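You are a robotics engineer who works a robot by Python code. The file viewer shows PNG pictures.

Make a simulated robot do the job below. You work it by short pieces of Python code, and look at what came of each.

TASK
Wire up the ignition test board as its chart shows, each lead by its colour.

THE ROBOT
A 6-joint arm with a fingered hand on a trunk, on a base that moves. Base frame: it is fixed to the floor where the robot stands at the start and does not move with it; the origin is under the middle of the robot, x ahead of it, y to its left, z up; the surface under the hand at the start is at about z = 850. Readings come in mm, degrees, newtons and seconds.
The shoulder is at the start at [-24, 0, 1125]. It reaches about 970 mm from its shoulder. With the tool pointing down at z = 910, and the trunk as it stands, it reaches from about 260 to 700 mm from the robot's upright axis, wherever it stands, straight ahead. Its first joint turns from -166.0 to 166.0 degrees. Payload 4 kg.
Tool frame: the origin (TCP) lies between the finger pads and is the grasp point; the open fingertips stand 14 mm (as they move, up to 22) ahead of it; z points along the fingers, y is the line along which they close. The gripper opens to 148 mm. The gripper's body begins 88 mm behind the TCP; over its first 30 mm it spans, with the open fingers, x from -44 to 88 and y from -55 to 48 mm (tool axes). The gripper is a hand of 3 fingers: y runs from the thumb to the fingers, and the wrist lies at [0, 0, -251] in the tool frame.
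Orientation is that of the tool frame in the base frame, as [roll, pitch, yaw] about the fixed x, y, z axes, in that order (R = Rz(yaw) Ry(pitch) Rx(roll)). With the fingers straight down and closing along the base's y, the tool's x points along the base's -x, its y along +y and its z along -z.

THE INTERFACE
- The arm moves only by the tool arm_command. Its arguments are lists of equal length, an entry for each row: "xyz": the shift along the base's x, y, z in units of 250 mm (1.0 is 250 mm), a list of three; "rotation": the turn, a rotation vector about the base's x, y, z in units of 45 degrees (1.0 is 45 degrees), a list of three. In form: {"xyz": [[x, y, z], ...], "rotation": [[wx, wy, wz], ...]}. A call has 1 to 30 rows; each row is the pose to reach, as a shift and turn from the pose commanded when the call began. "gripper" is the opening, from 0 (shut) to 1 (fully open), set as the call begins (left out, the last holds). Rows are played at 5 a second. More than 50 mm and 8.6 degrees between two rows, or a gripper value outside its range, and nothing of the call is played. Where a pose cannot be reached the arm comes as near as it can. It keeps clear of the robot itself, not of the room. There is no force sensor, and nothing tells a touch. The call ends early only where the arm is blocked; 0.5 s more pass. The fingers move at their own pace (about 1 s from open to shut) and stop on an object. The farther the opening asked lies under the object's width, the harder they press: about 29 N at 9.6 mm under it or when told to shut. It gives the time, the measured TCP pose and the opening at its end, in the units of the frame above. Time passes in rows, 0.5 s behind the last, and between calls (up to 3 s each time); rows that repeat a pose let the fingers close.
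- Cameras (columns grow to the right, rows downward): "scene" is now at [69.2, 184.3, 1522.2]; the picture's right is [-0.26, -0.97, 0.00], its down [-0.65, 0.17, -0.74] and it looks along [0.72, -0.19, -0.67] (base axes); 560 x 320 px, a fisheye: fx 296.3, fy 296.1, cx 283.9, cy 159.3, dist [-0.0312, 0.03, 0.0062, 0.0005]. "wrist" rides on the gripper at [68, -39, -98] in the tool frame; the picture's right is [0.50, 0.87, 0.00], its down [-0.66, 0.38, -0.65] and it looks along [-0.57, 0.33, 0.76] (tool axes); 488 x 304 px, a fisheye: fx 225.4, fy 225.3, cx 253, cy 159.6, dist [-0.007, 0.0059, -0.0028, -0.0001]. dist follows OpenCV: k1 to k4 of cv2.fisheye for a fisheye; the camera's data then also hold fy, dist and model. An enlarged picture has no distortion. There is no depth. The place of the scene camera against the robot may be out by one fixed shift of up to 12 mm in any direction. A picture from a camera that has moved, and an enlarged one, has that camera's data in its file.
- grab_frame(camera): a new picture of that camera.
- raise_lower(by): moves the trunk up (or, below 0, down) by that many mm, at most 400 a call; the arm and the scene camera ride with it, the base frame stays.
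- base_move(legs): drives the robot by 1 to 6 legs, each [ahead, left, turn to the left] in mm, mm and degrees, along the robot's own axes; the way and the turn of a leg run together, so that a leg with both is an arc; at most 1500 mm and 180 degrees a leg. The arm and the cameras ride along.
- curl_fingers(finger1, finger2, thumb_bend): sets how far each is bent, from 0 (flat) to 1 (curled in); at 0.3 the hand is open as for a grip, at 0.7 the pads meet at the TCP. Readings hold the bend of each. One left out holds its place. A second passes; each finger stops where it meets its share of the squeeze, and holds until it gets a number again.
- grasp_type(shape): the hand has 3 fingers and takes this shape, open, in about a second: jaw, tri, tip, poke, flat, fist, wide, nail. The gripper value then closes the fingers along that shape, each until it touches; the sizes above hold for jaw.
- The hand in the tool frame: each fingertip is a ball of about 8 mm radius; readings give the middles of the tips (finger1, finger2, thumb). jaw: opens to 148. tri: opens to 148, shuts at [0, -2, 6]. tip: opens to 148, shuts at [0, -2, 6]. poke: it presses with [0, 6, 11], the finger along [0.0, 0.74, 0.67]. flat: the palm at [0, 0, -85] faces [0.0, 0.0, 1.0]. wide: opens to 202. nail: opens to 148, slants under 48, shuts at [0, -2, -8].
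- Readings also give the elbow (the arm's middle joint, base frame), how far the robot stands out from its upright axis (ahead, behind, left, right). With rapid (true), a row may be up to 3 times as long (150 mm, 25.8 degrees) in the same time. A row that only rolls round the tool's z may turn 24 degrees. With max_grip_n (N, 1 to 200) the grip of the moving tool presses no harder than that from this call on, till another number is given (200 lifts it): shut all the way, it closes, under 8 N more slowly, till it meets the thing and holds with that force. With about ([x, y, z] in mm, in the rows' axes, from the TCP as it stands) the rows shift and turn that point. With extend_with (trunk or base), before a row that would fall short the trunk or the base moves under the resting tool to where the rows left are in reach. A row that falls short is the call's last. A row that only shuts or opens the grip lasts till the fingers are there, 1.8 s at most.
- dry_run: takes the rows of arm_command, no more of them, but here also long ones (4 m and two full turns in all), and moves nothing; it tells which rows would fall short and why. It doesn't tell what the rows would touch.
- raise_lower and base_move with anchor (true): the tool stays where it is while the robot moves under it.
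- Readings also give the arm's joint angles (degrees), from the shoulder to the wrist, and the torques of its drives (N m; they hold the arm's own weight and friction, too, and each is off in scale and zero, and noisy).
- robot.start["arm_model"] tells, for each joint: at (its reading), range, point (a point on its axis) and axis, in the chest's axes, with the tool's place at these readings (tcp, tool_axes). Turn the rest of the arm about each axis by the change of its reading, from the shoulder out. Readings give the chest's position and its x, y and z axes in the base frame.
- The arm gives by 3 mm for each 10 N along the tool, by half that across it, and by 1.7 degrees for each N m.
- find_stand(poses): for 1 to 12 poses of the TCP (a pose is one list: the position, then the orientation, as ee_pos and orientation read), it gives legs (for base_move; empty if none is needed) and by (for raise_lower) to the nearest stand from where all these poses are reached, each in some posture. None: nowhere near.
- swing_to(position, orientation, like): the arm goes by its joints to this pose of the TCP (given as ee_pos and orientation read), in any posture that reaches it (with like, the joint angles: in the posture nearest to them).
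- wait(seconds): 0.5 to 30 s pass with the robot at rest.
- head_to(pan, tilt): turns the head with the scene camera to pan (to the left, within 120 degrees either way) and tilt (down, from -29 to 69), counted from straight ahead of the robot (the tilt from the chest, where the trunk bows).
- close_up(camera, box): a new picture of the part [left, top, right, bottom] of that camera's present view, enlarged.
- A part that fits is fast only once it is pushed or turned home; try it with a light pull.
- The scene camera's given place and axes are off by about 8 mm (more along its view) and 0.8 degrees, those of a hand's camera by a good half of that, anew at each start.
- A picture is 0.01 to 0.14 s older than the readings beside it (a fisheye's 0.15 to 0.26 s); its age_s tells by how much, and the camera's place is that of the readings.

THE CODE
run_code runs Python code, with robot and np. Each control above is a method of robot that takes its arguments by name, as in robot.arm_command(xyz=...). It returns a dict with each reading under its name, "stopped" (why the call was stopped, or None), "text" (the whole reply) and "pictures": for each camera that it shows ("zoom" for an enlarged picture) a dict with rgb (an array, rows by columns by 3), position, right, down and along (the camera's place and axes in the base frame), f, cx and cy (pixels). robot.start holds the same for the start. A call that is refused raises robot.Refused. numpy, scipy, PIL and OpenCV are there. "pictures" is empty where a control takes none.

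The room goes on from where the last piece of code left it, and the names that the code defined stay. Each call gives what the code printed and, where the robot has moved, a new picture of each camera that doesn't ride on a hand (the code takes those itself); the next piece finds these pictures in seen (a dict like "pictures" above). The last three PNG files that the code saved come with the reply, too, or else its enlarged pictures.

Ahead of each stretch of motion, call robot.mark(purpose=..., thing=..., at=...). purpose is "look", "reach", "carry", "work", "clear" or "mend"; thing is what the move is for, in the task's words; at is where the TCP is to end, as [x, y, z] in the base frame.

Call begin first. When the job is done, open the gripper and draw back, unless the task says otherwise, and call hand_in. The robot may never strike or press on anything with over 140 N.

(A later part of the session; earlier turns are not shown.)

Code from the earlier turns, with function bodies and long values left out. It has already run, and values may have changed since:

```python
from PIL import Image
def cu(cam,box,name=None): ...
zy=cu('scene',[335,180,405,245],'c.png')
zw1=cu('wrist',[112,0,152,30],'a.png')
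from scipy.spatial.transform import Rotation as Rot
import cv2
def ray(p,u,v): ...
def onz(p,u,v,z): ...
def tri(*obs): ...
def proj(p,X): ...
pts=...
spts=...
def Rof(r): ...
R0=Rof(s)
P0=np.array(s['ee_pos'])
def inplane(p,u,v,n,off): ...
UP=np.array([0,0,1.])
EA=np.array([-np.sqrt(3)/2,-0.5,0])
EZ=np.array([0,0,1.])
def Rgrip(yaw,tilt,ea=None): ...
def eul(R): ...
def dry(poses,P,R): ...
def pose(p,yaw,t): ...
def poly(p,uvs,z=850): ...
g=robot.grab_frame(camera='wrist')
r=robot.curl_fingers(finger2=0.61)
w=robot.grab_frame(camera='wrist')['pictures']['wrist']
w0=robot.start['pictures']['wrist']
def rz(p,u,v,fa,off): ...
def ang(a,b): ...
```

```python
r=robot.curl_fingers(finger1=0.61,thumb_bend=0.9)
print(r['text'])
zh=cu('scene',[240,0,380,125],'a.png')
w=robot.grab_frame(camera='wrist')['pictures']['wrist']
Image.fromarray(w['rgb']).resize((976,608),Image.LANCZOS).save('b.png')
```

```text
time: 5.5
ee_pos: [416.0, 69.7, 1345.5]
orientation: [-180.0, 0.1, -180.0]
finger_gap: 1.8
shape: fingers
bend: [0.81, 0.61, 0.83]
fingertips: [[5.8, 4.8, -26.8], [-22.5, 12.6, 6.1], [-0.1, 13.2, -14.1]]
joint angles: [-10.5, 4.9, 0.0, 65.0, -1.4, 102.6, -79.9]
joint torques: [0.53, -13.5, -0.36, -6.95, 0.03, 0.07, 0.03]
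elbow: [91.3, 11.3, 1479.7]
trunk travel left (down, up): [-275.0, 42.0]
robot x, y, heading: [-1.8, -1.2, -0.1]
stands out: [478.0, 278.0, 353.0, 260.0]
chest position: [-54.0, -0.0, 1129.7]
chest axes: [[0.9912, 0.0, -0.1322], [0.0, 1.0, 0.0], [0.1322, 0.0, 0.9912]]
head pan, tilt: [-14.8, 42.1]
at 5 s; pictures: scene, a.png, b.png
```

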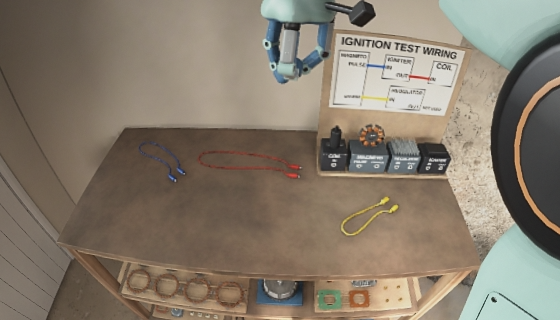

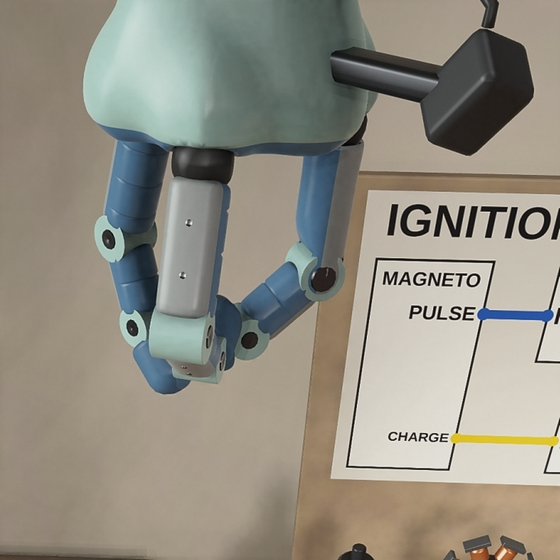

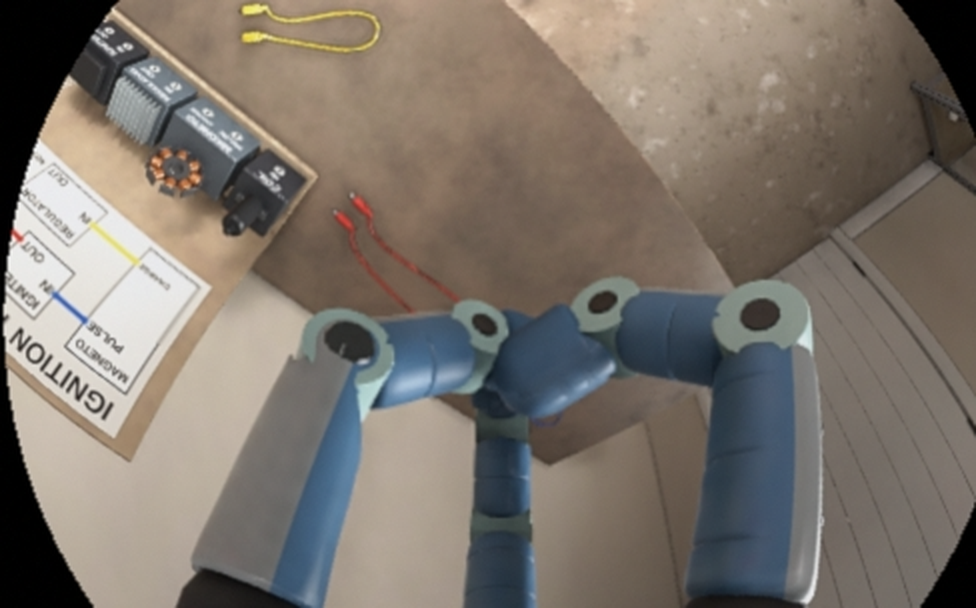

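```python
r=robot.grasp_type(shape='jaw')
print(r['bend'],r['fingertips'])
r=robot.curl_fingers(finger1=0.9,finger2=0.61,thumb_bend=0.61)
print(r['text'])
zh=cu('scene',[240,0,380,125],'a.png')
w=robot.grab_frame(camera='wrist')['pictures']['wrist']
Image.fromarray(w['rgb']).resize((976,608),Image.LANCZOS).save('b.png')
```

```text
[0.31, 0.31, 0.32] [[69.3, 39.6, 6.4], [-69.3, 40.4, 7.4], [-1.4, -79.8, 6.7]]
time: 7.7
ee_pos: [416.0, 69.7, 1345.5]
orientation: [-180.0, 0.1, -180.0]
finger_gap: 19.2
shape: fingers
bend: [0.68, 0.58, 0.61]
fingertips: [[11.1, 6.9, 3.6], [-24.7, 13.8, 7.7], [0.2, -26.6, 6.7]]
joint angles: [-10.5, 4.9, 0.0, 65.0, -1.4, 102.6, -79.9]
joint torques: [0.4, -12.9, -0.39, -7.16, 0.1, 0.01, -0.02]
elbow: [91.3, 11.3, 1479.7]
trunk travel left (down, up): [-275.0, 42.0]
robot x, y, heading: [-1.8, -1.2, -0.1]
stands out: [478.0, 278.0, 353.0, 260.0]
chest position: [-54.0, -0.0, 1129.7]
chest axes: [[0.9912, 0.0, -0.1322], [0.0, 1.0, 0.0], [0.1322, 0.0, 0.9912]]
head pan, tilt: [-14.8, 42.1]
at 8 s; pictures: scene, a.png, b.png
```

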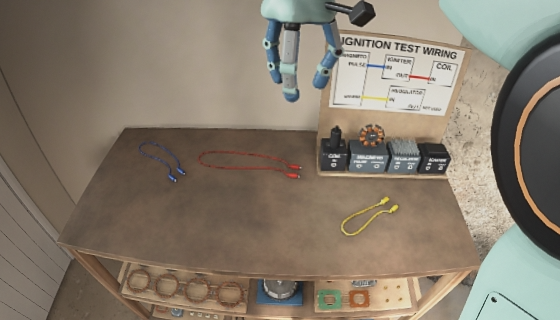

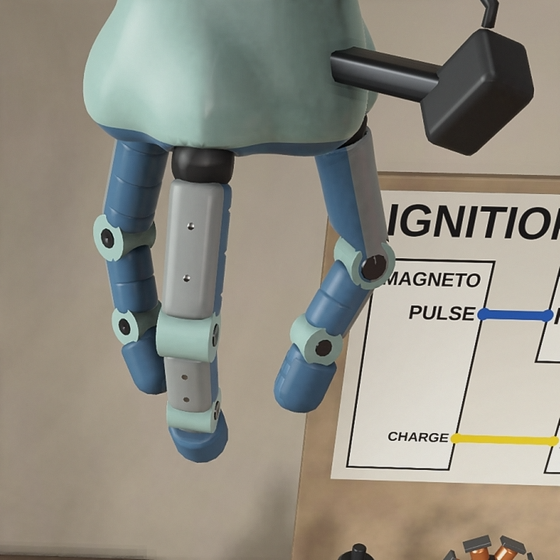

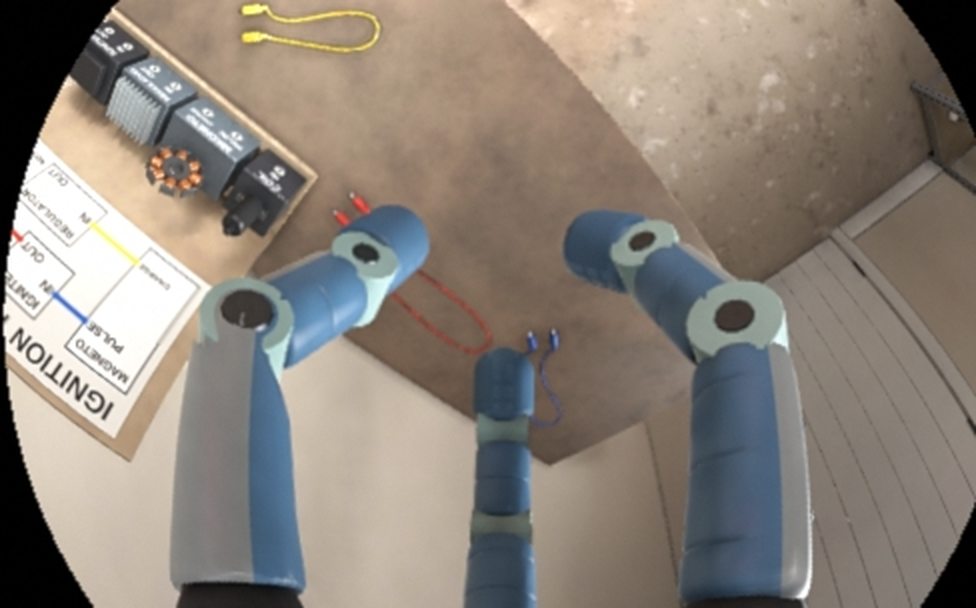

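```python
from scipy.spatial.transform import Slerp
from scipy.interpolate import CubicSpline, PchipInterpolator
CT=8.65*EA+6*EZ      # pinch point in the tool frame
class S: pass
st=S(); st.P=P0.copy(); st.R=R0.copy(); st.r=r
LOG=[]
def tcp_of(C,R): return np.array(C,float)-R@CT
def pinch(): return st.P+st.R@CT
def meas(r=None):
    r=r or st.r; R=Rof(r); return np.array(r['ee_pos'])+R@CT,R
def rows_for(way,v=40,w=7.5,minrows=2):
    # way: list of (pinch point, R); smooth path, eased at both ends
    Cs=[pinch()]+[np.array(c,float) for c,_ in way]; Rs=[st.R]+[x for _,x in way]
    seg=[max(np.linalg.norm(Cs[i+1]-Cs[i])/v,np.degrees(Rot.from_matrix(Rs[i+1]@Rs[i].T).magnitude())/w,1e-3) for i in range(len(way))]
    t=np.r_[0,np.cumsum(seg)]; T=t[-1]
    f=PchipInterpolator(t,np.array(Cs)); sl=Slerp(t,Rot.from_matrix(Rs))
    n=max(minrows,int(np.ceil(T))+(2 if T>2 else 0))
    while True:
        k=np.arange(1,n+1); sp=np.minimum(1,np.minimum((k-.3)/2.2,(n-k+.6)/2.6)); u=np.cumsum(sp)/sp.sum()*T; u[-1]=T
        out=[(tcp_of(f(x),sl(x).as_matrix()),sl(x).as_matrix()) for x in u]
        pp=[(st.P,st.R)]+out
        ok=all(np.linalg.norm(pp[i+1][0]-pp[i][0])<min(49,v*1.2+1) and np.degrees(Rot.from_matrix(pp[i+1][1]@pp[i][1].T).magnitude())<8.4 for i in range(n))
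        if ok: return out
        n+=1
def play(rows,**kw):
    for i in range(0,len(rows),30):
        part=rows[i:i+30]
        xyz=[list(map(float,(p-st.P)/250)) for p,_ in part]; rot=[list(map(float,Rot.from_matrix(x@st.R.T).as_rotvec(degrees=True)/45)) for _,x in part]
        r=robot.arm_command(xyz=xyz,rotation=rot,**kw); st.r=r
        if r['stopped']:
            print('STOPPED',r['stopped']); print(r['text']); st.P=np.array(r['ee_pos']); st.R=Rof(r); return r
        st.P,st.R=part[-1]
    c,R=meas()
    print('t',r['time'],'rows',len(rows),'pinch cmd',pinch(),'meas-cmd',c-pinch(),'rot err',Rot.from_matrix(R@st.R.T).as_rotvec(degrees=True),'tips',r['fingertips'],r['bend'])
    return r
def go(way,v=40,w=7.5,minrows=2,**kw): return play(rows_for(way,v,w,minrows),**kw)
def check(way,**k):
    rows=rows_for(way,**k); rows=rows[::max(1,int(np.ceil(len(rows)/29)))]+[rows[-1]]
    print(dry(rows,st.P,st.R)['text'].split('\n')[0])
def wshot(name='b.png'):
    w=robot.grab_frame(camera='wrist')['pictures']['wrist']; LOG.append(w)
    if name: Image.fromarray(w['rgb']).resize((976,608),Image.LANCZOS).save(name)
    return w
def A_(yaw): return np.array([np.cos(np.radians(yaw)),np.sin(np.radians(yaw)),0])
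for nm,a,b in [('yB',(zy,418,268),(zy,473,225)),('yA',(zy,342,203),(zy,396,167)),('yBw',(zw1,252,145),(zw1,127,122)),('yAw',(zw1,286,304),(zw1,174,283))]:
    p,q=onz(*a,850),onz(*b,850); print(nm,p,q,np.degrees(np.arctan2(*(q-p)[1::-1])),np.linalg.norm(q-p))
TILT=15
way=[((480,-235,1010),Rgrip(-30,TILT))]
check(way)
r=go(way)
w1=wshot()
print(r['text'])
```

```text
yB [ 482.3 -251.4  850. ] [ 496.2 -285.2  850. ] -67.65655287825678 36.516622521902875
yA [ 520.6 -238.4  850. ] [ 532.3 -270.5  850. ] -69.948590670798 34.18528033652895
yBw [ 481.7 -254.9  850. ] [ 496.  -290.6  850. ] -68.19226384783369 38.42684360139307
yAw [ 520.1 -241.3  850. ] [ 533.3 -275.3  850. ] -68.86879123051239 36.50105831406735
every row is in reach
t 10.9 rows 14 pinch cmd [ 480. -235. 1010.] meas-cmd [ 1.3 -0.5 -0.6] rot err [ 0.1  0.2 -0. ] tips [[-15.1, -8.9, -26.8], [-20.6, 12.7, 4.9], [-0.3, -17.1, -1.0]] [0.9, 0.61, 0.62]
time: 10.9
ee_pos: [472.7, -230.5, 1013.0]
orientation: [-172.5, 12.8, -179.2]
finger_gap: 16.3
shape: fingers
bend: [0.9, 0.61, 0.62]
fingertips: [[-15.1, -8.9, -26.8], [-20.6, 12.7, 4.9], [-0.3, -17.1, -1.0]]
joint angles: [25.4, 18.3, 0.0, 104.7, 3.5, 35.4, -117.4]
joint torques: [1.62, -16.3, -0.09, -6.53, 0.09, -0.38, -0.04]
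elbow: [161.2, -65.2, 1446.7]
joints allow a turn about the tool's z of: [290.0, -50.0]
trunk travel left (down, up): [-275.0, 42.0]
robot x, y, heading: [-1.8, -1.2, -0.1]
stands out: [524.0, 278.0, 353.0, 291.0]
chest position: [-53.9, -0.0, 1129.7]
chest axes: [[0.9912, 0.0, -0.1322], [0.0, 1.0, 0.0], [0.1322, 0.0, 0.9912]]
head pan, tilt: [-14.8, 42.1]
at 11 s; pictures: scene, b.png
```

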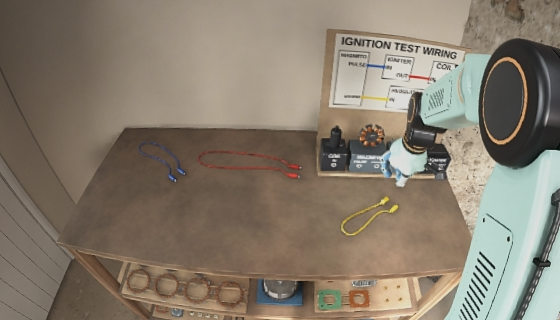

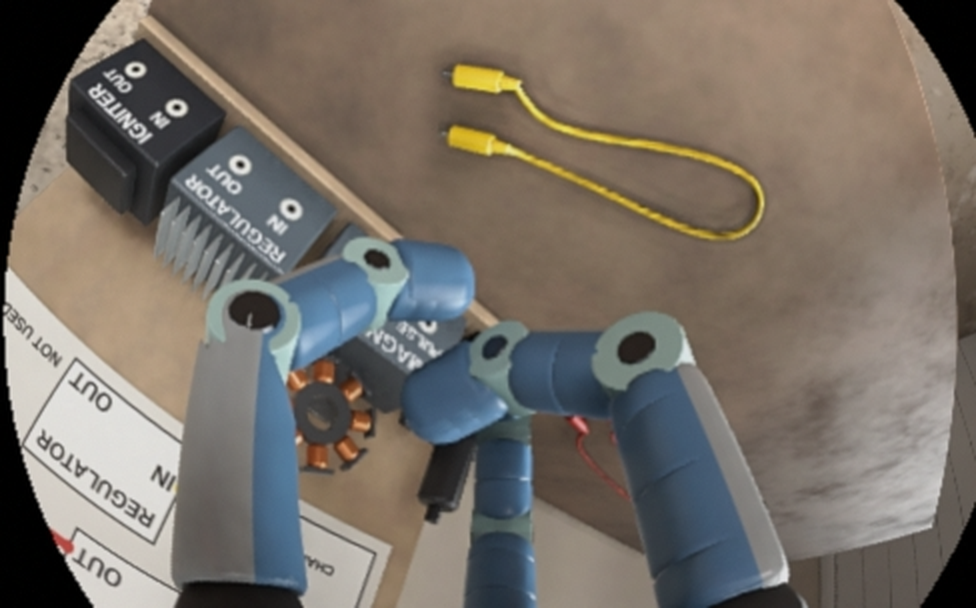

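```python
y1=cu('wrist',[212,25,272,85],'a.png')
s1a=cu('wrist',[105,70,160,120],'b.png')
s1b=cu('wrist',[55,22,105,68],'c.png')
st1=st.r
```

```text
at 11 s; pictures: a.png, b.png, c.png
```

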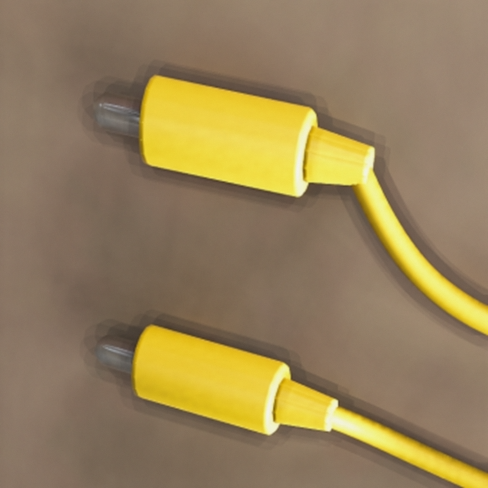

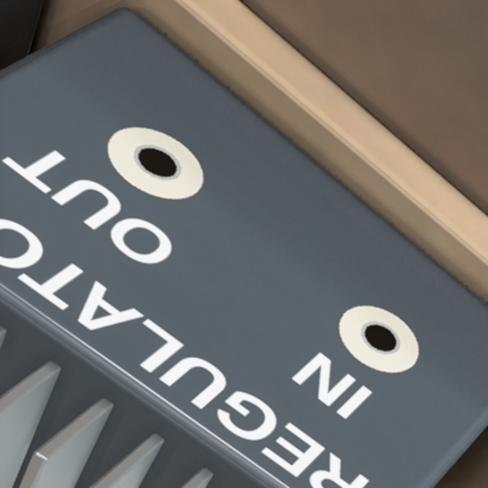

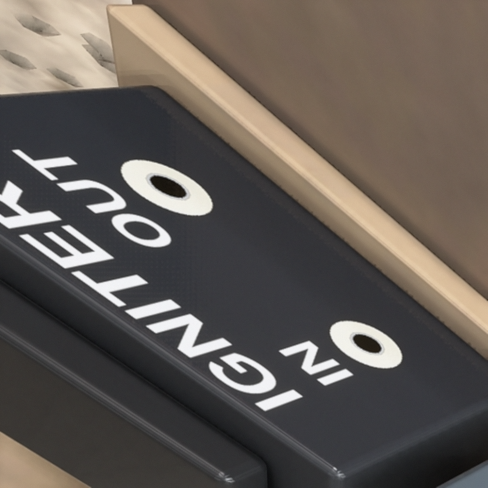

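```python
from scipy.optimize import least_squares
from scipy import ndimage as ndi
def hole(p,u,v,rad=22):
    g=p['rgb'].astype(float).mean(2); u=int(round(u));v=int(round(v))
    y0,x0=max(0,v-rad),max(0,u-rad); sub=g[y0:v+rad+1,x0:u+rad+1]
    lo=ndi.minimum_filter(sub,1)[v-y0-2:v-y0+3,u-x0-2:u-x0+3].min(); hi=np.percentile(sub,95)
    m=sub<lo+0.4*(hi-lo); lab,_=ndi.label(m); l=lab[v-y0,u-x0]
    if l==0: print('no hole at',u,v); return u,v
    mm=ndi.binary_dilation(lab==l,iterations=1)
    wgt=np.clip((lo+0.6*(hi-lo)-sub)/(0.4*(hi-lo)),0,1)*mm
    cy,cx=ndi.center_of_mass(wgt)
    if np.hypot(cx+x0-u,cy+y0-v)>4: print('hole moved',u,v,cx+x0,cy+y0)
    return cx+x0,cy+y0
OBS=[]  # (name, cam, picture, u, v, sigma_px)
def add(name,cam,p,u,v,s=1.0,h=0):
    if h: u,v=hole(p,u,v,h)
    OBS.append((name,cam,p,u,v,s))
for k,(a,b) in spts.items():
    if k=='boardcorner': continue
    add(k,'s',*a,s=1,h=14); 
    if k not in('ignin','ignout'): add(k,'w',*b,s=1,h=14)
    else: add(k,'w',*b,s=1.5)
for k,(a,b) in pts.items():
    add(k,'s',*a,s=2); add(k,'w',*b,s=2)
add('regout','w',s1a,157,162,h=40); add('regin','w',s1a,379,338,h=34); add('ignout','w',s1b,169,186,h=34); add('ignin','w',s1b,367,344,h=28)
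add('yelB_tail','w',y1,368,165,2); add('yelA_tail','w',y1,331,414,2)
CAL={'w':np.zeros(6),'s':np.zeros(6)}
def corr(p,cam,d=None):
    d=CAL[cam] if d is None else d
    M=np.c_[p['right'],p['down'],p['along']]
    U,_,Vt=np.linalg.svd(M); M=U@Vt
    M2=M@Rot.from_rotvec(d[3:],degrees=True).as_matrix()
    q=dict(p); q['position']=np.array(p['position'])+M@d[:3]; q['right'],q['down'],q['along']=M2.T
    return q
PT={}
def ba(verbose=True,row=True):
    names=sorted({o[0] for o in OBS}); 
    for n in names:
        if n not in PT: PT[n]=tri(*[(corr(o[2],o[1]),o[3],o[4]) for o in OBS if o[0]==n])[0]
    poses=sorted({(o[1],tuple(o[2]['position'])) for o in OBS}); pi={k:i for i,k in enumerate(poses)}
    def un(x): return {'w':x[:6],'s':x[6:12]},{n:x[12+3*i:15+3*i] for i,n in enumerate(names)},x[12+3*len(names):].reshape(-1,6)
    def res(x):
        c,P,J=un(x); out=[]
        for n,cam,p,u,v,s in OBS:
            out+=list((proj(corr(p,cam,c[cam]+J[pi[(cam,tuple(p['position']))]]),P[n])-(u,v))/s)
        out+=list(c['w']/[3,3,3,.35,.35,.35])+list(c['s']/[8,8,10,.6,.6,.6])+list((J/[.25,.25,.25,.06,.06,.06]).ravel())
        so=[n for n in SOCK if n in P]
        if row:
            Z=np.array([P[n] for n in so]); Z=Z-Z.mean(0); out+=list(Z[:,2]/0.1)
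            d=Z[0]-Z[-1]; nn=np.array([d[1],-d[0],0]); out+=list(Z@nn/np.linalg.norm(nn)/0.3)
        tl=[n for n in names if n.endswith('_tail') or n.endswith('_tip')]
        z=np.array([P[n][2] for n in tl]); out+=list((z-z.mean())/0.5)
        return np.array(out)
    x0=np.r_[CAL['w'],CAL['s'],np.concatenate([PT[n] for n in names]),np.zeros(6*len(poses))]
    sol=least_squares(res,x0,loss='soft_l1',f_scale=2)
    c,P,J=un(sol.x); CAL.update({k:v.copy() for k,v in c.items()}); PT.update({k:v.copy() for k,v in P.items()})
    cov=np.linalg.inv(sol.jac.T@sol.jac); sd=np.sqrt(np.diag(cov))
    if verbose:
        with np.printoptions(precision=2):
            print('w',CAL['w'],sd[:6]); print('s',CAL['s'],sd[6:12])
            for i,n in enumerate(names): print(n,PT[n],sd[12+3*i:15+3*i])
            e=sol.fun[:2*len(OBS)].reshape(-1,2); print('rms',np.sqrt((e**2).mean()),[(OBS[i][0],OBS[i][1],e[i]) for i in range(len(OBS)) if np.abs(e[i]).max()>2])
SOCK=['coil','pulse','charge','regin','regout','ignin','ignout']
ba()
```

```text
w [ 0.64  0.06 -0.06  0.55 -0.96 -0.16] [2.85 2.83 2.82 0.27 0.27 0.18]
s [  1.03  -0.38 -12.36   0.31   0.56  -0.52] [3.6  5.3  3.64 0.35 0.19 0.25]
blueA_tail [825.19 347.79 860.8 ] [6.41 4.3  3.21]
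blueA_tip [791.16 320.66 860.84] [6.07 4.19 3.21]
blueB_tail [800.44 379.28 860.8 ] [6.39 4.35 3.21]
blueB_tip [766.74 351.94 860.84] [6.06 4.24 3.21]
charge [ 637.22 -290.82  896.01] [3.13 3.24 3.12]
coil [ 679.56 -152.79  896.01] [3.43 3.37 3.12]
ignin [ 581.2  -473.61  896.01] [3.07 3.26 3.12]
ignout [ 565.87 -523.65  896.01] [3.11 3.39 3.12]
pulse [ 654.85 -233.3   896.01] [3.23 3.28 3.12]
redA_tail [745.97 -22.45 860.81] [4.47 3.69 3.21]
redA_tip [728.55 -62.95 860.84] [4.26 3.63 3.21]
redB_tail [709.05  -6.07 860.8 ] [4.36 3.61 3.21]
redB_tip [691.46 -46.15 860.85] [4.17 3.55 3.21]
regin [ 616.25 -359.02  896.  ] [3.08 3.17 3.12]
regout [ 601.59 -407.06  896.01] [3.06 3.17 3.12]
yelA_tail [ 515.24 -249.59  861.16] [3.26 3.13 3.17]
yelB_tail [ 476.82 -263.79  860.55] [3.21 3.09 3.17]
rms 0.38052803362746856 []
at 11 s; pictures: none, as the robot has not moved
```

```python
robot.mark(purpose='reach',thing='yellow lead plug',at=[484,-280,865])
r=robot.curl_fingers(finger1=0.61); st.r=r; print(r['fingertips'],r['bend'])
EA=np.array([0,1.,0]); CT=np.array([0,8.65,5.0])
TILT=20
way=[((480,-270,950),Rgrip(-68,TILT))]
print(np.degrees(Rot.from_matrix(way[0][1]@st.R.T).as_rotvec()))
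check(way,w=8.2)
r=go(way,w=8.2)
w2=wshot()
print(r['text'])
```

```text
[[20.9, 11.8, 5.9], [-20.6, 12.7, 4.9], [0.1, -22.5, 4.9]] [0.61, 0.61, 0.61]
[  24.7  -33.7 -150.8]
every row is in reach
t 17.1 rows 22 pinch cmd [ 480. -270.  950.] meas-cmd [ 0.8  0.2 -0.7] rot err [ 0.1 -0.3 -0.2] tips [[20.9, 11.8, 5.9], [-20.6, 12.7, 4.9], [-0.6, -23.2, 5.3]] [0.61, 0.61, 0.61]
time: 17.1
ee_pos: [477.1, -260.7, 951.0]
orientation: [160.0, -0.3, 21.8]
finger_gap: 27.7
shape: fingers
bend: [0.61, 0.61, 0.61]
fingertips: [[20.9, 11.8, 5.9], [-20.6, 12.7, 4.9], [-0.6, -23.2, 5.3]]
joint angles: [21.7, 26.8, 0.0, 103.3, -22.8, 30.9, 65.4]
joint torques: [1.13, -19.08, -0.64, -5.7, -0.19, -0.11, -0.04]
elbow: [203.6, -75.2, 1414.8]
joints allow a turn about the tool's z of: [100.0, -240.0]
trunk travel left (down, up): [-275.0, 42.0]
robot x, y, heading: [-1.8, -1.2, -0.1]
stands out: [538.0, 278.0, 353.0, 305.0]
chest position: [-53.9, -0.0, 1129.7]
chest axes: [[0.9912, 0.0, -0.1323], [0.0, 1.0, 0.0], [0.1323, 0.0, 0.9912]]
head pan, tilt: [-14.8, 42.1]
at 17 s; pictures: scene, b.png
```

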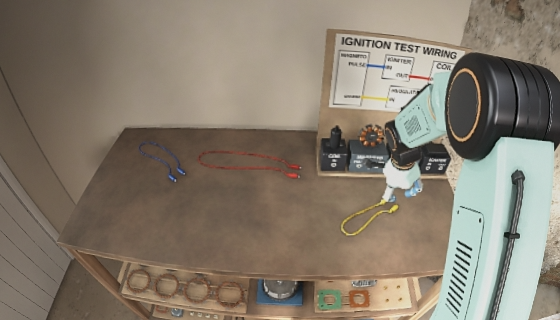

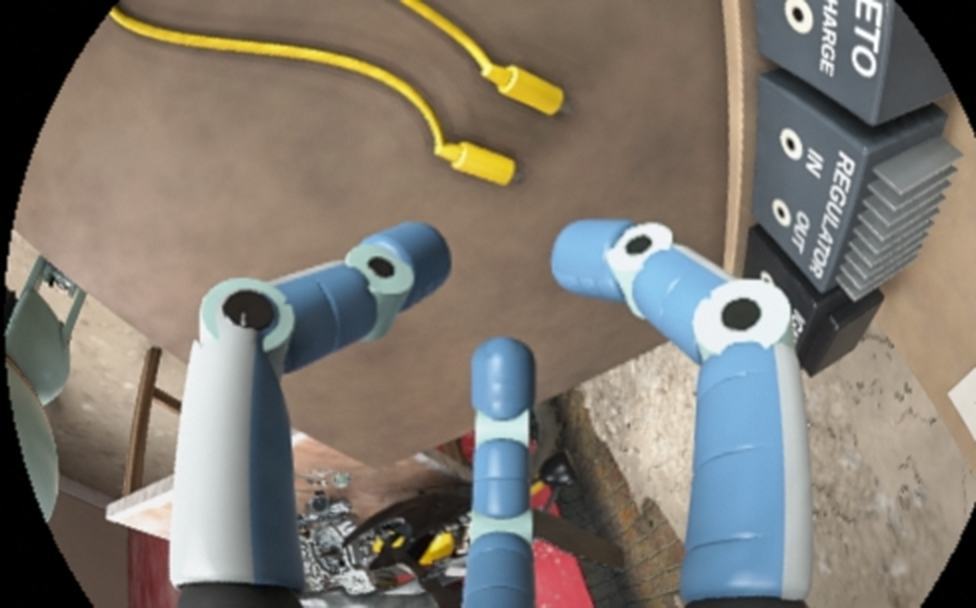

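```python
y2=cu('wrist',[210,22,295,100],'a.png')
s2a=cu('wrist',[370,55,420,120],'b.png')
s2b=cu('wrist',[380,0,420,30],None)
ZF=[cu('wrist',b) for b in ([165,105,235,160],[265,100,345,155],[225,160,280,230])]
for n in ('charge','regin','regout'): print(n,proj(corr(s2a,'w'),PT[n]),proj(corr(s2b,'w'),PT[n]))
for n in ('yelA_tail','yelB_tail'): print(n,proj(corr(y2,'w'),PT[n]))
r=robot.curl_fingers(thumb_bend=0.9); st.r=r; print(r['fingertips'],r['bend'])
w=wshot('c.png')
```

```text
charge [ 432.8 -351.9] [247.6 234.1]
regin [251.1 189.4] [ 76.8 742.8]
regout [178.  408.6] [  8.1 948.8]
yelA_tail [237.7 121.9]
yelB_tail [111.3 364.6]
[[20.9, 11.8, 5.9], [-20.6, 12.7, 4.9], [-0.2, 21.1, -21.7]] [0.61, 0.61, 0.93]
at 18 s; pictures: scene, a.png, b.png, c.png
```

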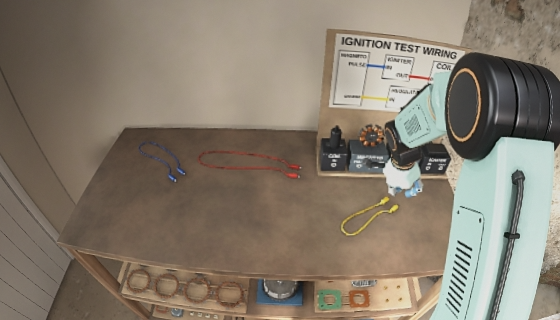

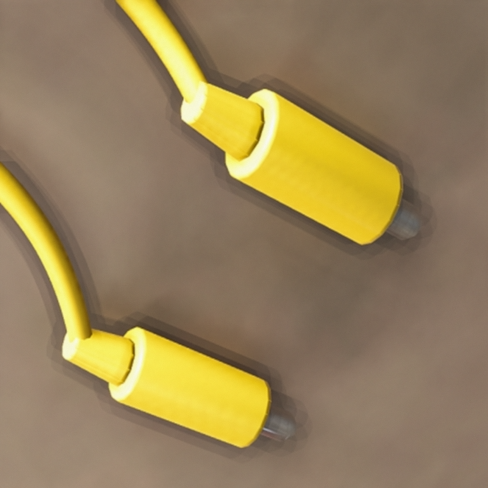

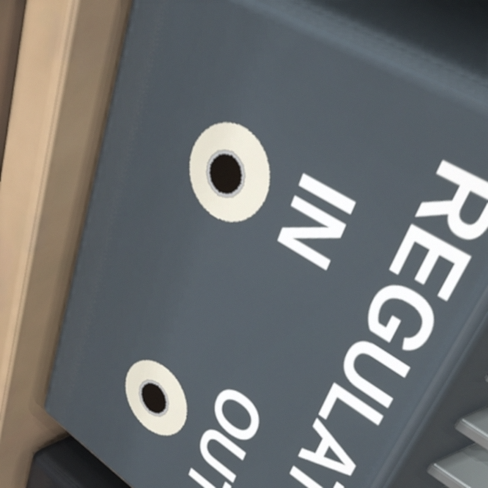

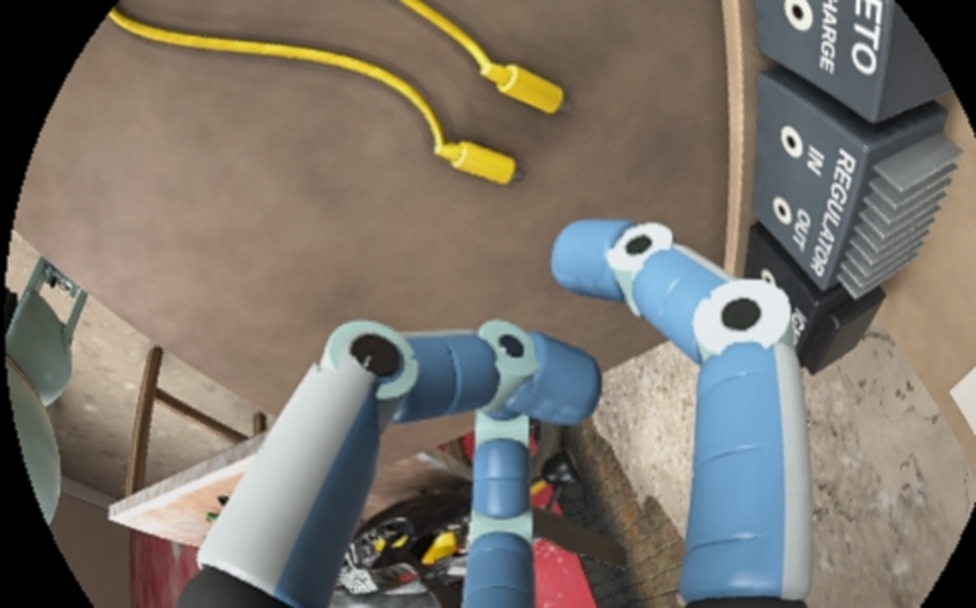

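```python
y2=cu('wrist',[210,22,295,100],'a.png')
s2a=cu('wrist',[370,55,420,120],'b.png')
s2b=cu('wrist',[380,0,420,30],'c.png')
print(y2['position'],w2['position'],w['position'],y2['along'],st.r['ee_pos'],st.r['orientation'])
```

```text
[ 513.3 -170.7 1031. ] [ 513.5 -170.7 1030.9] [ 513.3 -170.7 1031. ] [-0.3 -0.7 -0.6] [477.0, -260.7, 951.1] [160.0, -0.2, 21.9]
at 18 s; pictures: a.png, b.png, c.png
```

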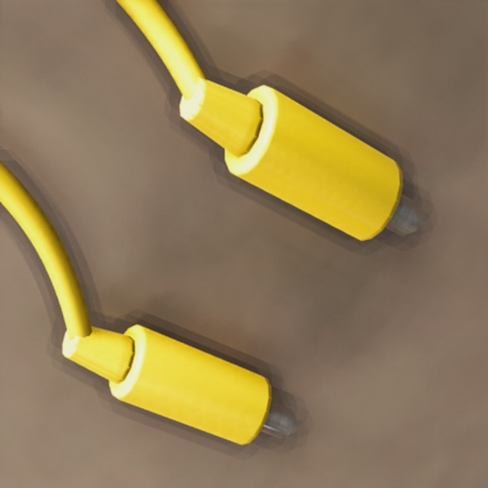

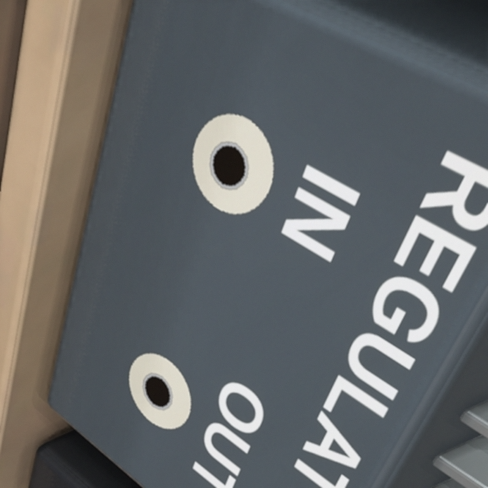

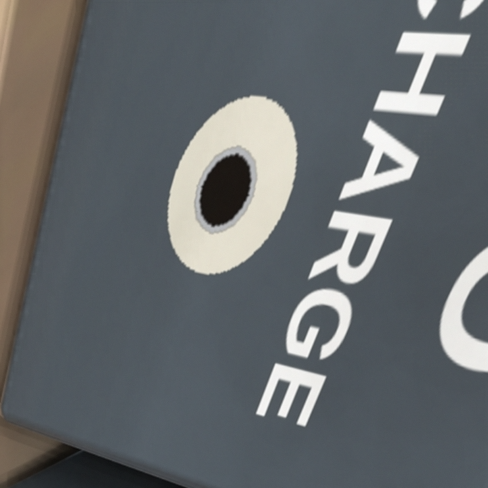

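```python
add('regin','w',s2a,230,165,h=40); add('regout','w',s2a,157,391,h=30); add('charge','w',s2b,226,190,h=60)
add('yelB_tail','w',y2,73,343,2.5); add('yelA_tail','w',y2,192,100,2.5)
JIT={tuple(y1['position']):(1.2,0.2)}
def ba(verbose=True,extra=None):
    names=sorted({o[0] for o in OBS}); 
    for n in names:
        if n not in PT: PT[n]=tri(*[(corr(o[2],o[1]),o[3],o[4]) for o in OBS if o[0]==n])[0]
    poses=sorted({(o[1],tuple(o[2]['position'])) for o in OBS}); pi={k:i for i,k in enumerate(poses)}
    JS=np.array([np.repeat(JIT.get(k[1],(.2,.06)),3) for k in poses])
    def un(x): return {'w':x[:6],'s':x[6:12]},{n:x[12+3*i:15+3*i] for i,n in enumerate(names)},x[12+3*len(names):].reshape(-1,6)
    def res(x):
        c,P,J=un(x); out=[]; cache={}
        for n,cam,p,u,v,s in OBS:
            if id(p) not in cache: cache[id(p)]=corr(p,cam,c[cam]+J[pi[(cam,tuple(p['position']))]])
            out+=list((proj(cache[id(p)],P[n])-(u,v))/s)
        out+=list(c['w']/[3,3,3,.4,.4,.4])+list(c['s']/[8,8,10,.6,.6,.6])+list((J/JS).ravel())
        so=[n for n in SOCK if n in P]
        Z=np.array([P[n] for n in so]); Z=Z-Z.mean(0); out+=list(Z[:,2]/0.1)
        d=Z[0]-Z[-1]; nn=np.array([d[1],-d[0],0]); out+=list(Z@nn/np.linalg.norm(nn)/0.3)
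        tl=[n for n in names if n.endswith('_tail') or n.endswith('_tip')]
        z=np.array([P[n][2] for n in tl]); out+=list((z-z.mean())/0.5)
        if extra: out+=list(extra(c,P))
        return np.array(out)
    x0=np.r_[CAL['w'],CAL['s'],np.concatenate([PT[n] for n in names]),np.zeros(6*len(poses))]
    sol=least_squares(res,x0,loss='soft_l1',f_scale=2)
    c,P,J=un(sol.x); CAL.update({k:v.copy() for k,v in c.items()}); PT.update({k:v.copy() for k,v in P.items()})
    cov=np.linalg.inv(sol.jac.T@sol.jac); sd=np.sqrt(np.diag(cov))
    if verbose:
        with np.printoptions(precision=2):
            print('w',CAL['w'],sd[:6]); print('s',CAL['s'],sd[6:12])
            for i,n in enumerate(names): print(n,PT[n],sd[12+3*i:15+3*i])
            e=sol.fun[:2*len(OBS)].reshape(-1,2); print('rms',np.sqrt((e**2).mean()),[(OBS[i][0],OBS[i][1],e[i]) for i in range(len(OBS)) if np.abs(e[i]).max()>2])
            for k,j in zip(poses,J): print(k[0],np.array(k[1]),j)
ba()
```

```text
w [ 2.89  0.12  0.62  0.47 -0.82 -0.14] [1.13 2.22 2.   0.19 0.24 0.21]
s [  0.87  -0.41 -13.06   0.22   0.34  -0.48] [3.25 5.05 2.4  0.31 0.23 0.23]
blueA_tail [824.01 352.3  861.08] [4.3  1.97 3.13]
blueA_tip [789.97 325.07 861.12] [3.98 1.81 3.13]
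blueB_tail [799.28 383.78 861.09] [4.3  1.94 3.13]
blueB_tip [765.57 356.33 861.13] [3.99 1.8  3.13]
charge [ 636.83 -286.29  895.22] [1.23 1.41 3.02]
coil [ 679.12 -148.61  895.21] [1.33 1.41 3.02]
ignin [ 580.69 -468.44  895.21] [1.71 1.87 3.02]
ignout [ 565.36 -518.19  895.21] [1.91 2.11 3.02]
pulse [ 654.36 -228.99  895.21] [1.18 1.43 3.02]
redA_tail [744.63 -17.97 861.08] [2.33 1.61 3.13]
redA_tip [727.23 -58.42 861.11] [2.11 1.58 3.13]
redB_tail [707.78  -1.69 861.07] [2.19 1.44 3.13]
redB_tip [690.21 -41.72 861.12] [1.97 1.4  3.13]
regin [ 615.77 -354.3   895.21] [1.31 1.52 3.02]
regout [ 601.07 -402.19  895.21] [1.44 1.63 3.02]
yelA_tail [ 513.92 -245.    861.73] [0.84 1.02 3.09]
yelB_tail [ 476.26 -259.26  860.58] [0.75 0.99 3.06]
rms 0.4061124370437957 [('ignin', 'w', array([ 2.03, -0.69]))]
s [  69.2  184.3 1522.2] [ 0. -0. -0.  0.  0. -0.]
w [ 348.3   31.  1443.5] [-0.02 -0.01 -0.02  0.02 -0.01 -0.02]
w [ 383.1 -258.7 1097.5] [ 1.2   0.84  0.4  -0.05  0.02  0.06]
w [ 513.3 -170.7 1031. ] [ 0.   -0.01  0.02 -0.01 -0.01  0.01]
at 18 s; pictures: none, as the robot has not moved
```

```python
from PIL import ImageDraw
def sphere_outline(p,X,rad,n=60):
    d=np.array(X)-p['position'];D=np.linalg.norm(d);d/=D
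    e1=np.cross(d,[0.1,0.2,1]);e1/=np.linalg.norm(e1);e2=np.cross(d,e1)
    c=np.array(X)-d*rad**2/D; rr=rad*np.sqrt(1-rad**2/D**2)
    return np.array([proj(p,c+rr*(np.cos(a)*e1+np.sin(a)*e2)) for a in np.linspace(0,2*np.pi,n)])
def draw(p,lines,name,scale=1):
    im=Image.fromarray(p['rgb']); im=im.resize((im.width*scale,im.height*scale),Image.LANCZOS); d=ImageDraw.Draw(im)
    for L,col in lines:
        L=(np.array(L)+.5)*scale-.5
        if L.ndim==1: d.ellipse([L[0]-2,L[1]-2,L[0]+2,L[1]+2],outline=col)
        else: d.line([tuple(x) for x in L],fill=col,width=1)
    if name: im.save(name)
    return im
Rm=Rof(st.r);Pm=np.array(st.r['ee_pos'])
tips=[[20.9,11.8,5.9],[-20.6,12.7,4.9],[-0.6,-23.2,5.3]]
ims=[]
for p,t in zip(ZF,(tips[2],tips[0],tips[1])):
    X=Pm+Rm@np.array(t)
    ims.append(draw(p,[(sphere_outline(p,X,8),'red'),(sphere_outline(corr(p,'w'),X,8),'lime')],None))
def strip(ims,name):
    W=Image.new('RGB',(sum(i.width for i in ims),max(i.height for i in ims))); x=0
    for i in ims: W.paste(i,(x,0)); x+=i.width
    W.save(name)
strip(ims,'a.png')
```

```text
at 18 s; pictures: a.png
```

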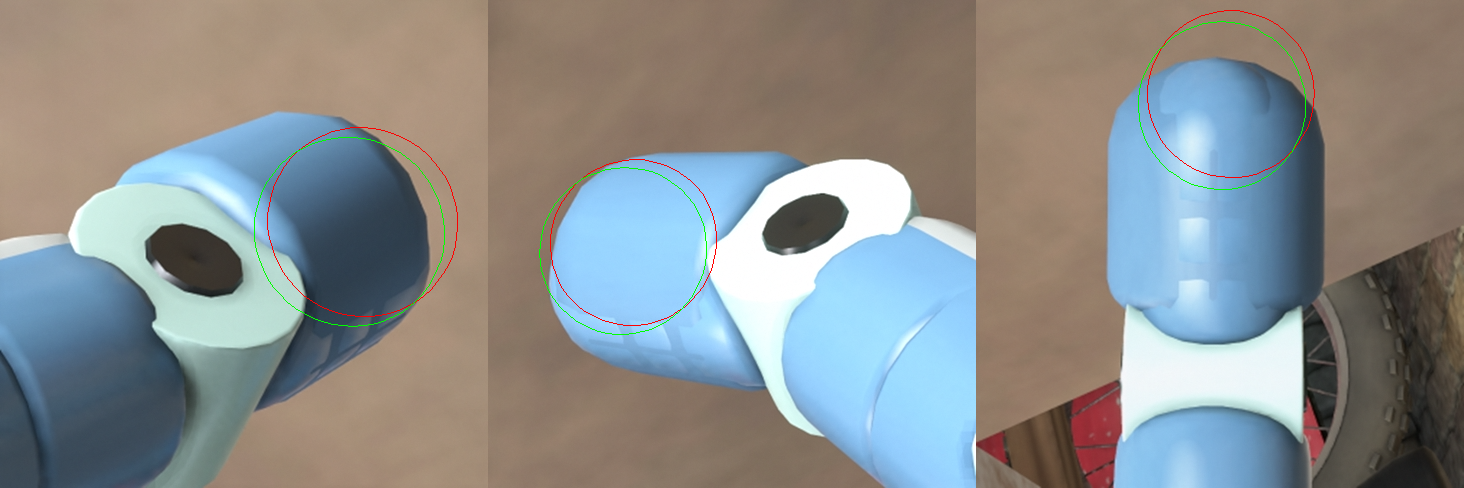

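```python
from scipy.spatial import ConvexHull
DIM=dict(Rb=7.0,Lb=26.0,Lr=10.0,r1=4.2,r2=2.6,Lp=9.0,rp=2.4,bev=0.8)
def axis(yaw,pitch): 
    y,p=np.radians([yaw,pitch]); return np.array([np.cos(y)*np.cos(p),np.sin(y)*np.cos(p),np.sin(p)])
def projn(p,X):
    d=np.array(X)-p['position']; z=d@p['along']
    return np.c_[p['cx']+p['f']*(d@p['right'])/z,p['cy']+p['f']*(d@p['down'])/z]
def rings(C,a,L,n=48):
    e1=np.cross(a,UP);e1/=np.linalg.norm(e1);e2=np.cross(a,e1);t=np.linspace(0,2*np.pi,n,endpoint=False)
    return np.vstack([C+a*s+r*(np.outer(np.cos(t),e1)+np.outer(np.sin(t),e2)) for s,r in L])
def hull(p,C,a,L):
    q=projn(p,rings(C,a,L)); h=ConvexHull(q); return q[h.vertices],h.equations
def parts(D=None):
    D=D or DIM; h=D['Lb']/2;b=D['bev']   # origin: middle of the body
    return dict(body=[(-h,D['Rb']-b),(-h+b,D['Rb']),(h-b,D['Rb']),(h,D['Rb']-b)],rel=[(-h,D['r1']),(-h-D['Lr'],D['r2'])],pin=[(h,D['rp']),(h+D['Lp']-1.5,D['rp']),(h+D['Lp'],D['rp']*.5)])
def score(p,col):
    I=cv2.GaussianBlur(p['rgb'].astype(np.float32),(0,0),1.0); R_,G,B=I[...,0],I[...,1],I[...,2]; s=I.sum(2)+30
    if col=='y': return np.maximum((G-B)/s*3, (G-190)/80)
    if col=='r': return (R_-G)/s*2
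    if col=='b': return (B-G)/s*4
def edges(p,C,a,col,win=14,excl=None,thr=0.18):
    Pp=parts(); H,_=hull(p,C,a,Pp['body']); _,Er=hull(p,C,a,Pp['rel']); sc=score(p,col)
    Hc=np.vstack([H,H[:1]]); L=np.r_[0,np.cumsum(np.linalg.norm(np.diff(Hc,axis=0),axis=1))]
    out=[]; t=np.arange(-win,win+.01,.5)
    for s in np.arange(0,L[-1],5):
        i=min(np.searchsorted(L,s,side='right')-1,len(H)-1); e=Hc[i+1]-Hc[i]; le=np.linalg.norm(e); q=Hc[i]+e/le*(s-L[i]); n=np.array([e[1],-e[0]])/le
        if (Er[:,:2]@q+Er[:,2]).max()<win*.7: continue
        if excl is not None and excl(q): continue
        if not(win<q[0]<sc.shape[1]-win and win<q[1]<sc.shape[0]-win): continue
        v=ndi.map_coordinates(sc,[q[1]+t*n[1],q[0]+t*n[0]],order=1); g=v[:-6]-v[6:]; j=np.argmax(g)
        if g[j]>thr and 0<j<len(g)-1: out.append(q+n*t[j+3])
    return np.array(out)
def sdist(p,C,a,E,D=None):
    _,eq=hull(p,C,a,parts(D)['body']); return (E@eq[:,:2].T+eq[:,2]).max(1)
def overlay(p,C,a,E=None,name=None,extra=[]):
    L=[]
    for k,c in (('body','lime'),('rel','cyan'),('pin','magenta')):
        H,_=hull(p,C,a,parts()[k]); L.append((np.vstack([H,H[:1]]),c))
    if E is not None: L+=[(e,'white') for e in E[::2]]
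    return draw(p,L+extra,name)
res_={}
for nm,yaw in (('yelB',-68),('yelA',-69)):
    x=np.r_[PT[nm+'_tail']+23*axis(yaw,0),yaw,7,26]; ps=[corr(y2,'w'),corr(y1,'w'),corr(zw1,'w'),corr(zy,'s')]
    for win in (14,8,5):
        Es=[edges(p,x[:3],axis(x[3],0),'y',win if i<2 else min(win,7)) for i,p in enumerate(ps)]
        f=lambda x: np.concatenate([sdist(p,x[:3],axis(x[3],0),E,{**DIM,'Rb':x[4],'Lb':x[5]})*wt for p,E,wt in zip(ps,Es,(1,.4,.5,.5))])
        s=least_squares(f,x,loss='soft_l1'); x=s.x; DIM['Rb'],DIM['Lb']=x[4:6]
    with np.printoptions(precision=2): print(nm,x,np.sqrt((s.fun**2).mean()))
    res_[nm]=x
    strip([overlay(p,x[:3],axis(x[3],0),E) for p,E in zip(ps[:3],Es)],'a.png' if nm=='yelB' else 'b.png')
```

```text
yelB [ 484.91 -280.9   858.55  -67.89    6.4    26.49] 0.688519378791257
yelA [ 522.18 -266.47  859.65  -67.96    6.35   25.41] 0.6177477612334226
at 18 s; pictures: a.png, b.png
```

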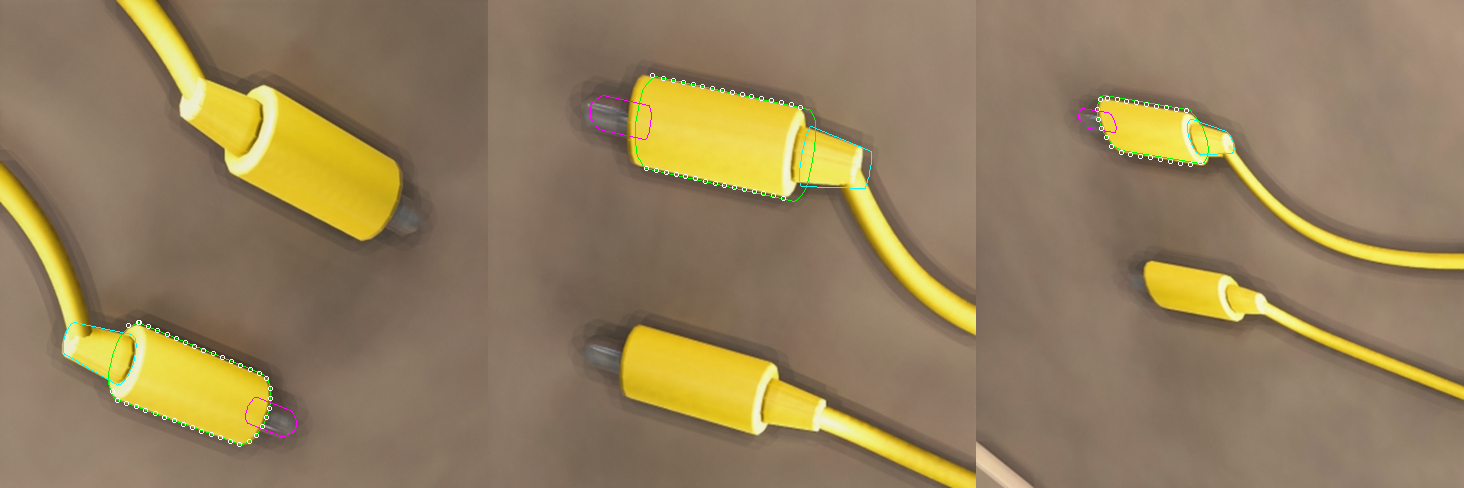

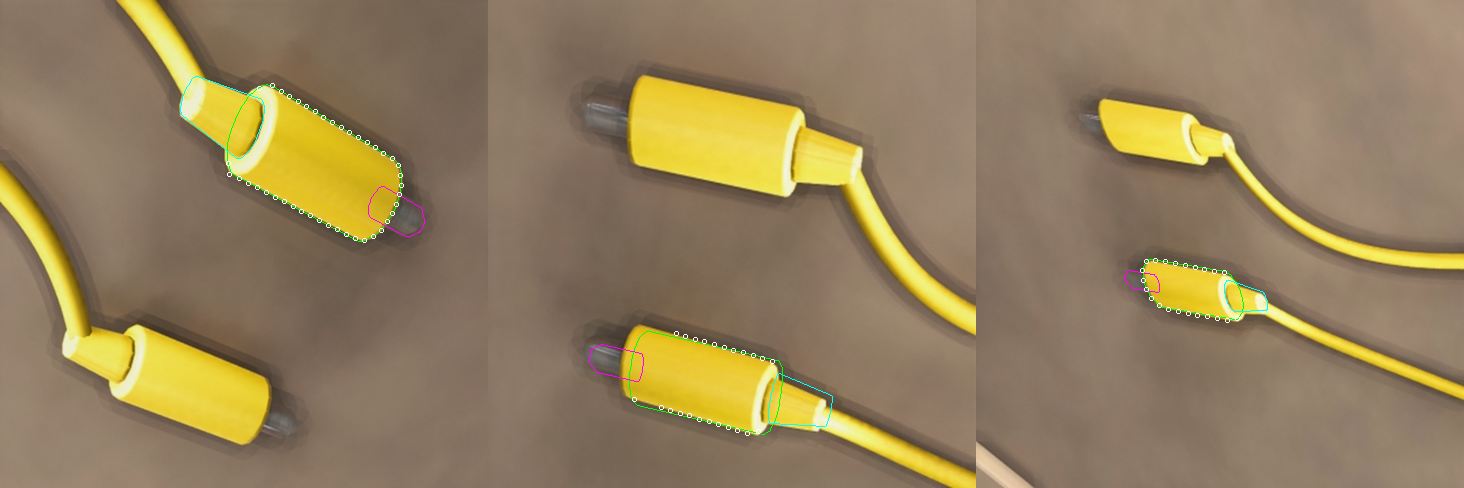

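```python
DIM.update(Rb=6.45,Lb=26.0,r1=4.0,r2=2.5,Lr=9.8,Lp=9.0)
def rows_for(way,v=40,w=7.5,minrows=2,soft=True):
    Cs=[pinch()]+[np.array(c,float) for c,_ in way]; Rs=[st.R]+[x for _,x in way]
    seg=[max(np.linalg.norm(Cs[i+1]-Cs[i])/v,np.degrees(Rot.from_matrix(Rs[i+1]@Rs[i].T).magnitude())/w,1e-3) for i in range(len(way))]
    t=np.r_[0,np.cumsum(seg)]; T=t[-1]
    f=PchipInterpolator(t,np.array(Cs)); sl=Slerp(t,Rot.from_matrix(Rs))
    n=max(minrows,int(np.ceil(T))+(3 if T>2 else 1))
    while True:
        k=np.arange(1,n+1); tail=np.array([.015,.12,.4,.75]+[1]*n)[:n][::-1] if soft else np.minimum(1,(n-k+.6)/2.6)
        sp=np.minimum(np.minimum(1,(k-.2)/2.0),tail); u=np.cumsum(sp)/sp.sum()*T; u=np.minimum(u,T); u[-1]=T
        out=[(tcp_of(f(x),sl(x).as_matrix()),sl(x).as_matrix()) for x in u]
        pp=[(st.P,st.R)]+out
        ok=all(np.linalg.norm(pp[i+1][0]-pp[i][0])<min(49,v*1.2+1) and np.degrees(Rot.from_matrix(pp[i+1][1]@pp[i][1].T).magnitude())<8.4 for i in range(n))
        if ok: return out
        n+=1
def go(way,v=40,w=8,minrows=2,soft=True,**kw): return play(rows_for(way,v,w,minrows,soft),**kw)
PB=18.0   # pinch behind the front face
x=res_['yelB']; yaw=x[3]; G=x[:3]-(PB-13)*axis(yaw,0); print(G)
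r=go([((G[0]-0.6,G[1],873),Rgrip(yaw,TILT))],v=25)
w=wshot('a.png')
y3=cu('wrist',[215,105,315,195],'b.png')
p=corr(y3,'w'); overlay(p,x[:3],axis(yaw,0),name='c.png')
```

```text
[ 483.  -276.3  858.5]
t 20.0 rows 7 pinch cmd [ 482.4 -276.3  873. ] meas-cmd [-0.5  1.   0.1] rot err [ 0.1 -0.2 -0.2] tips [[20.9, 11.8, 5.9], [-20.6, 12.7, 4.9], [-0.2, 21.2, -20.3]] [0.61, 0.61, 0.92]
at 20 s; pictures: scene, a.png, b.png, c.png
```

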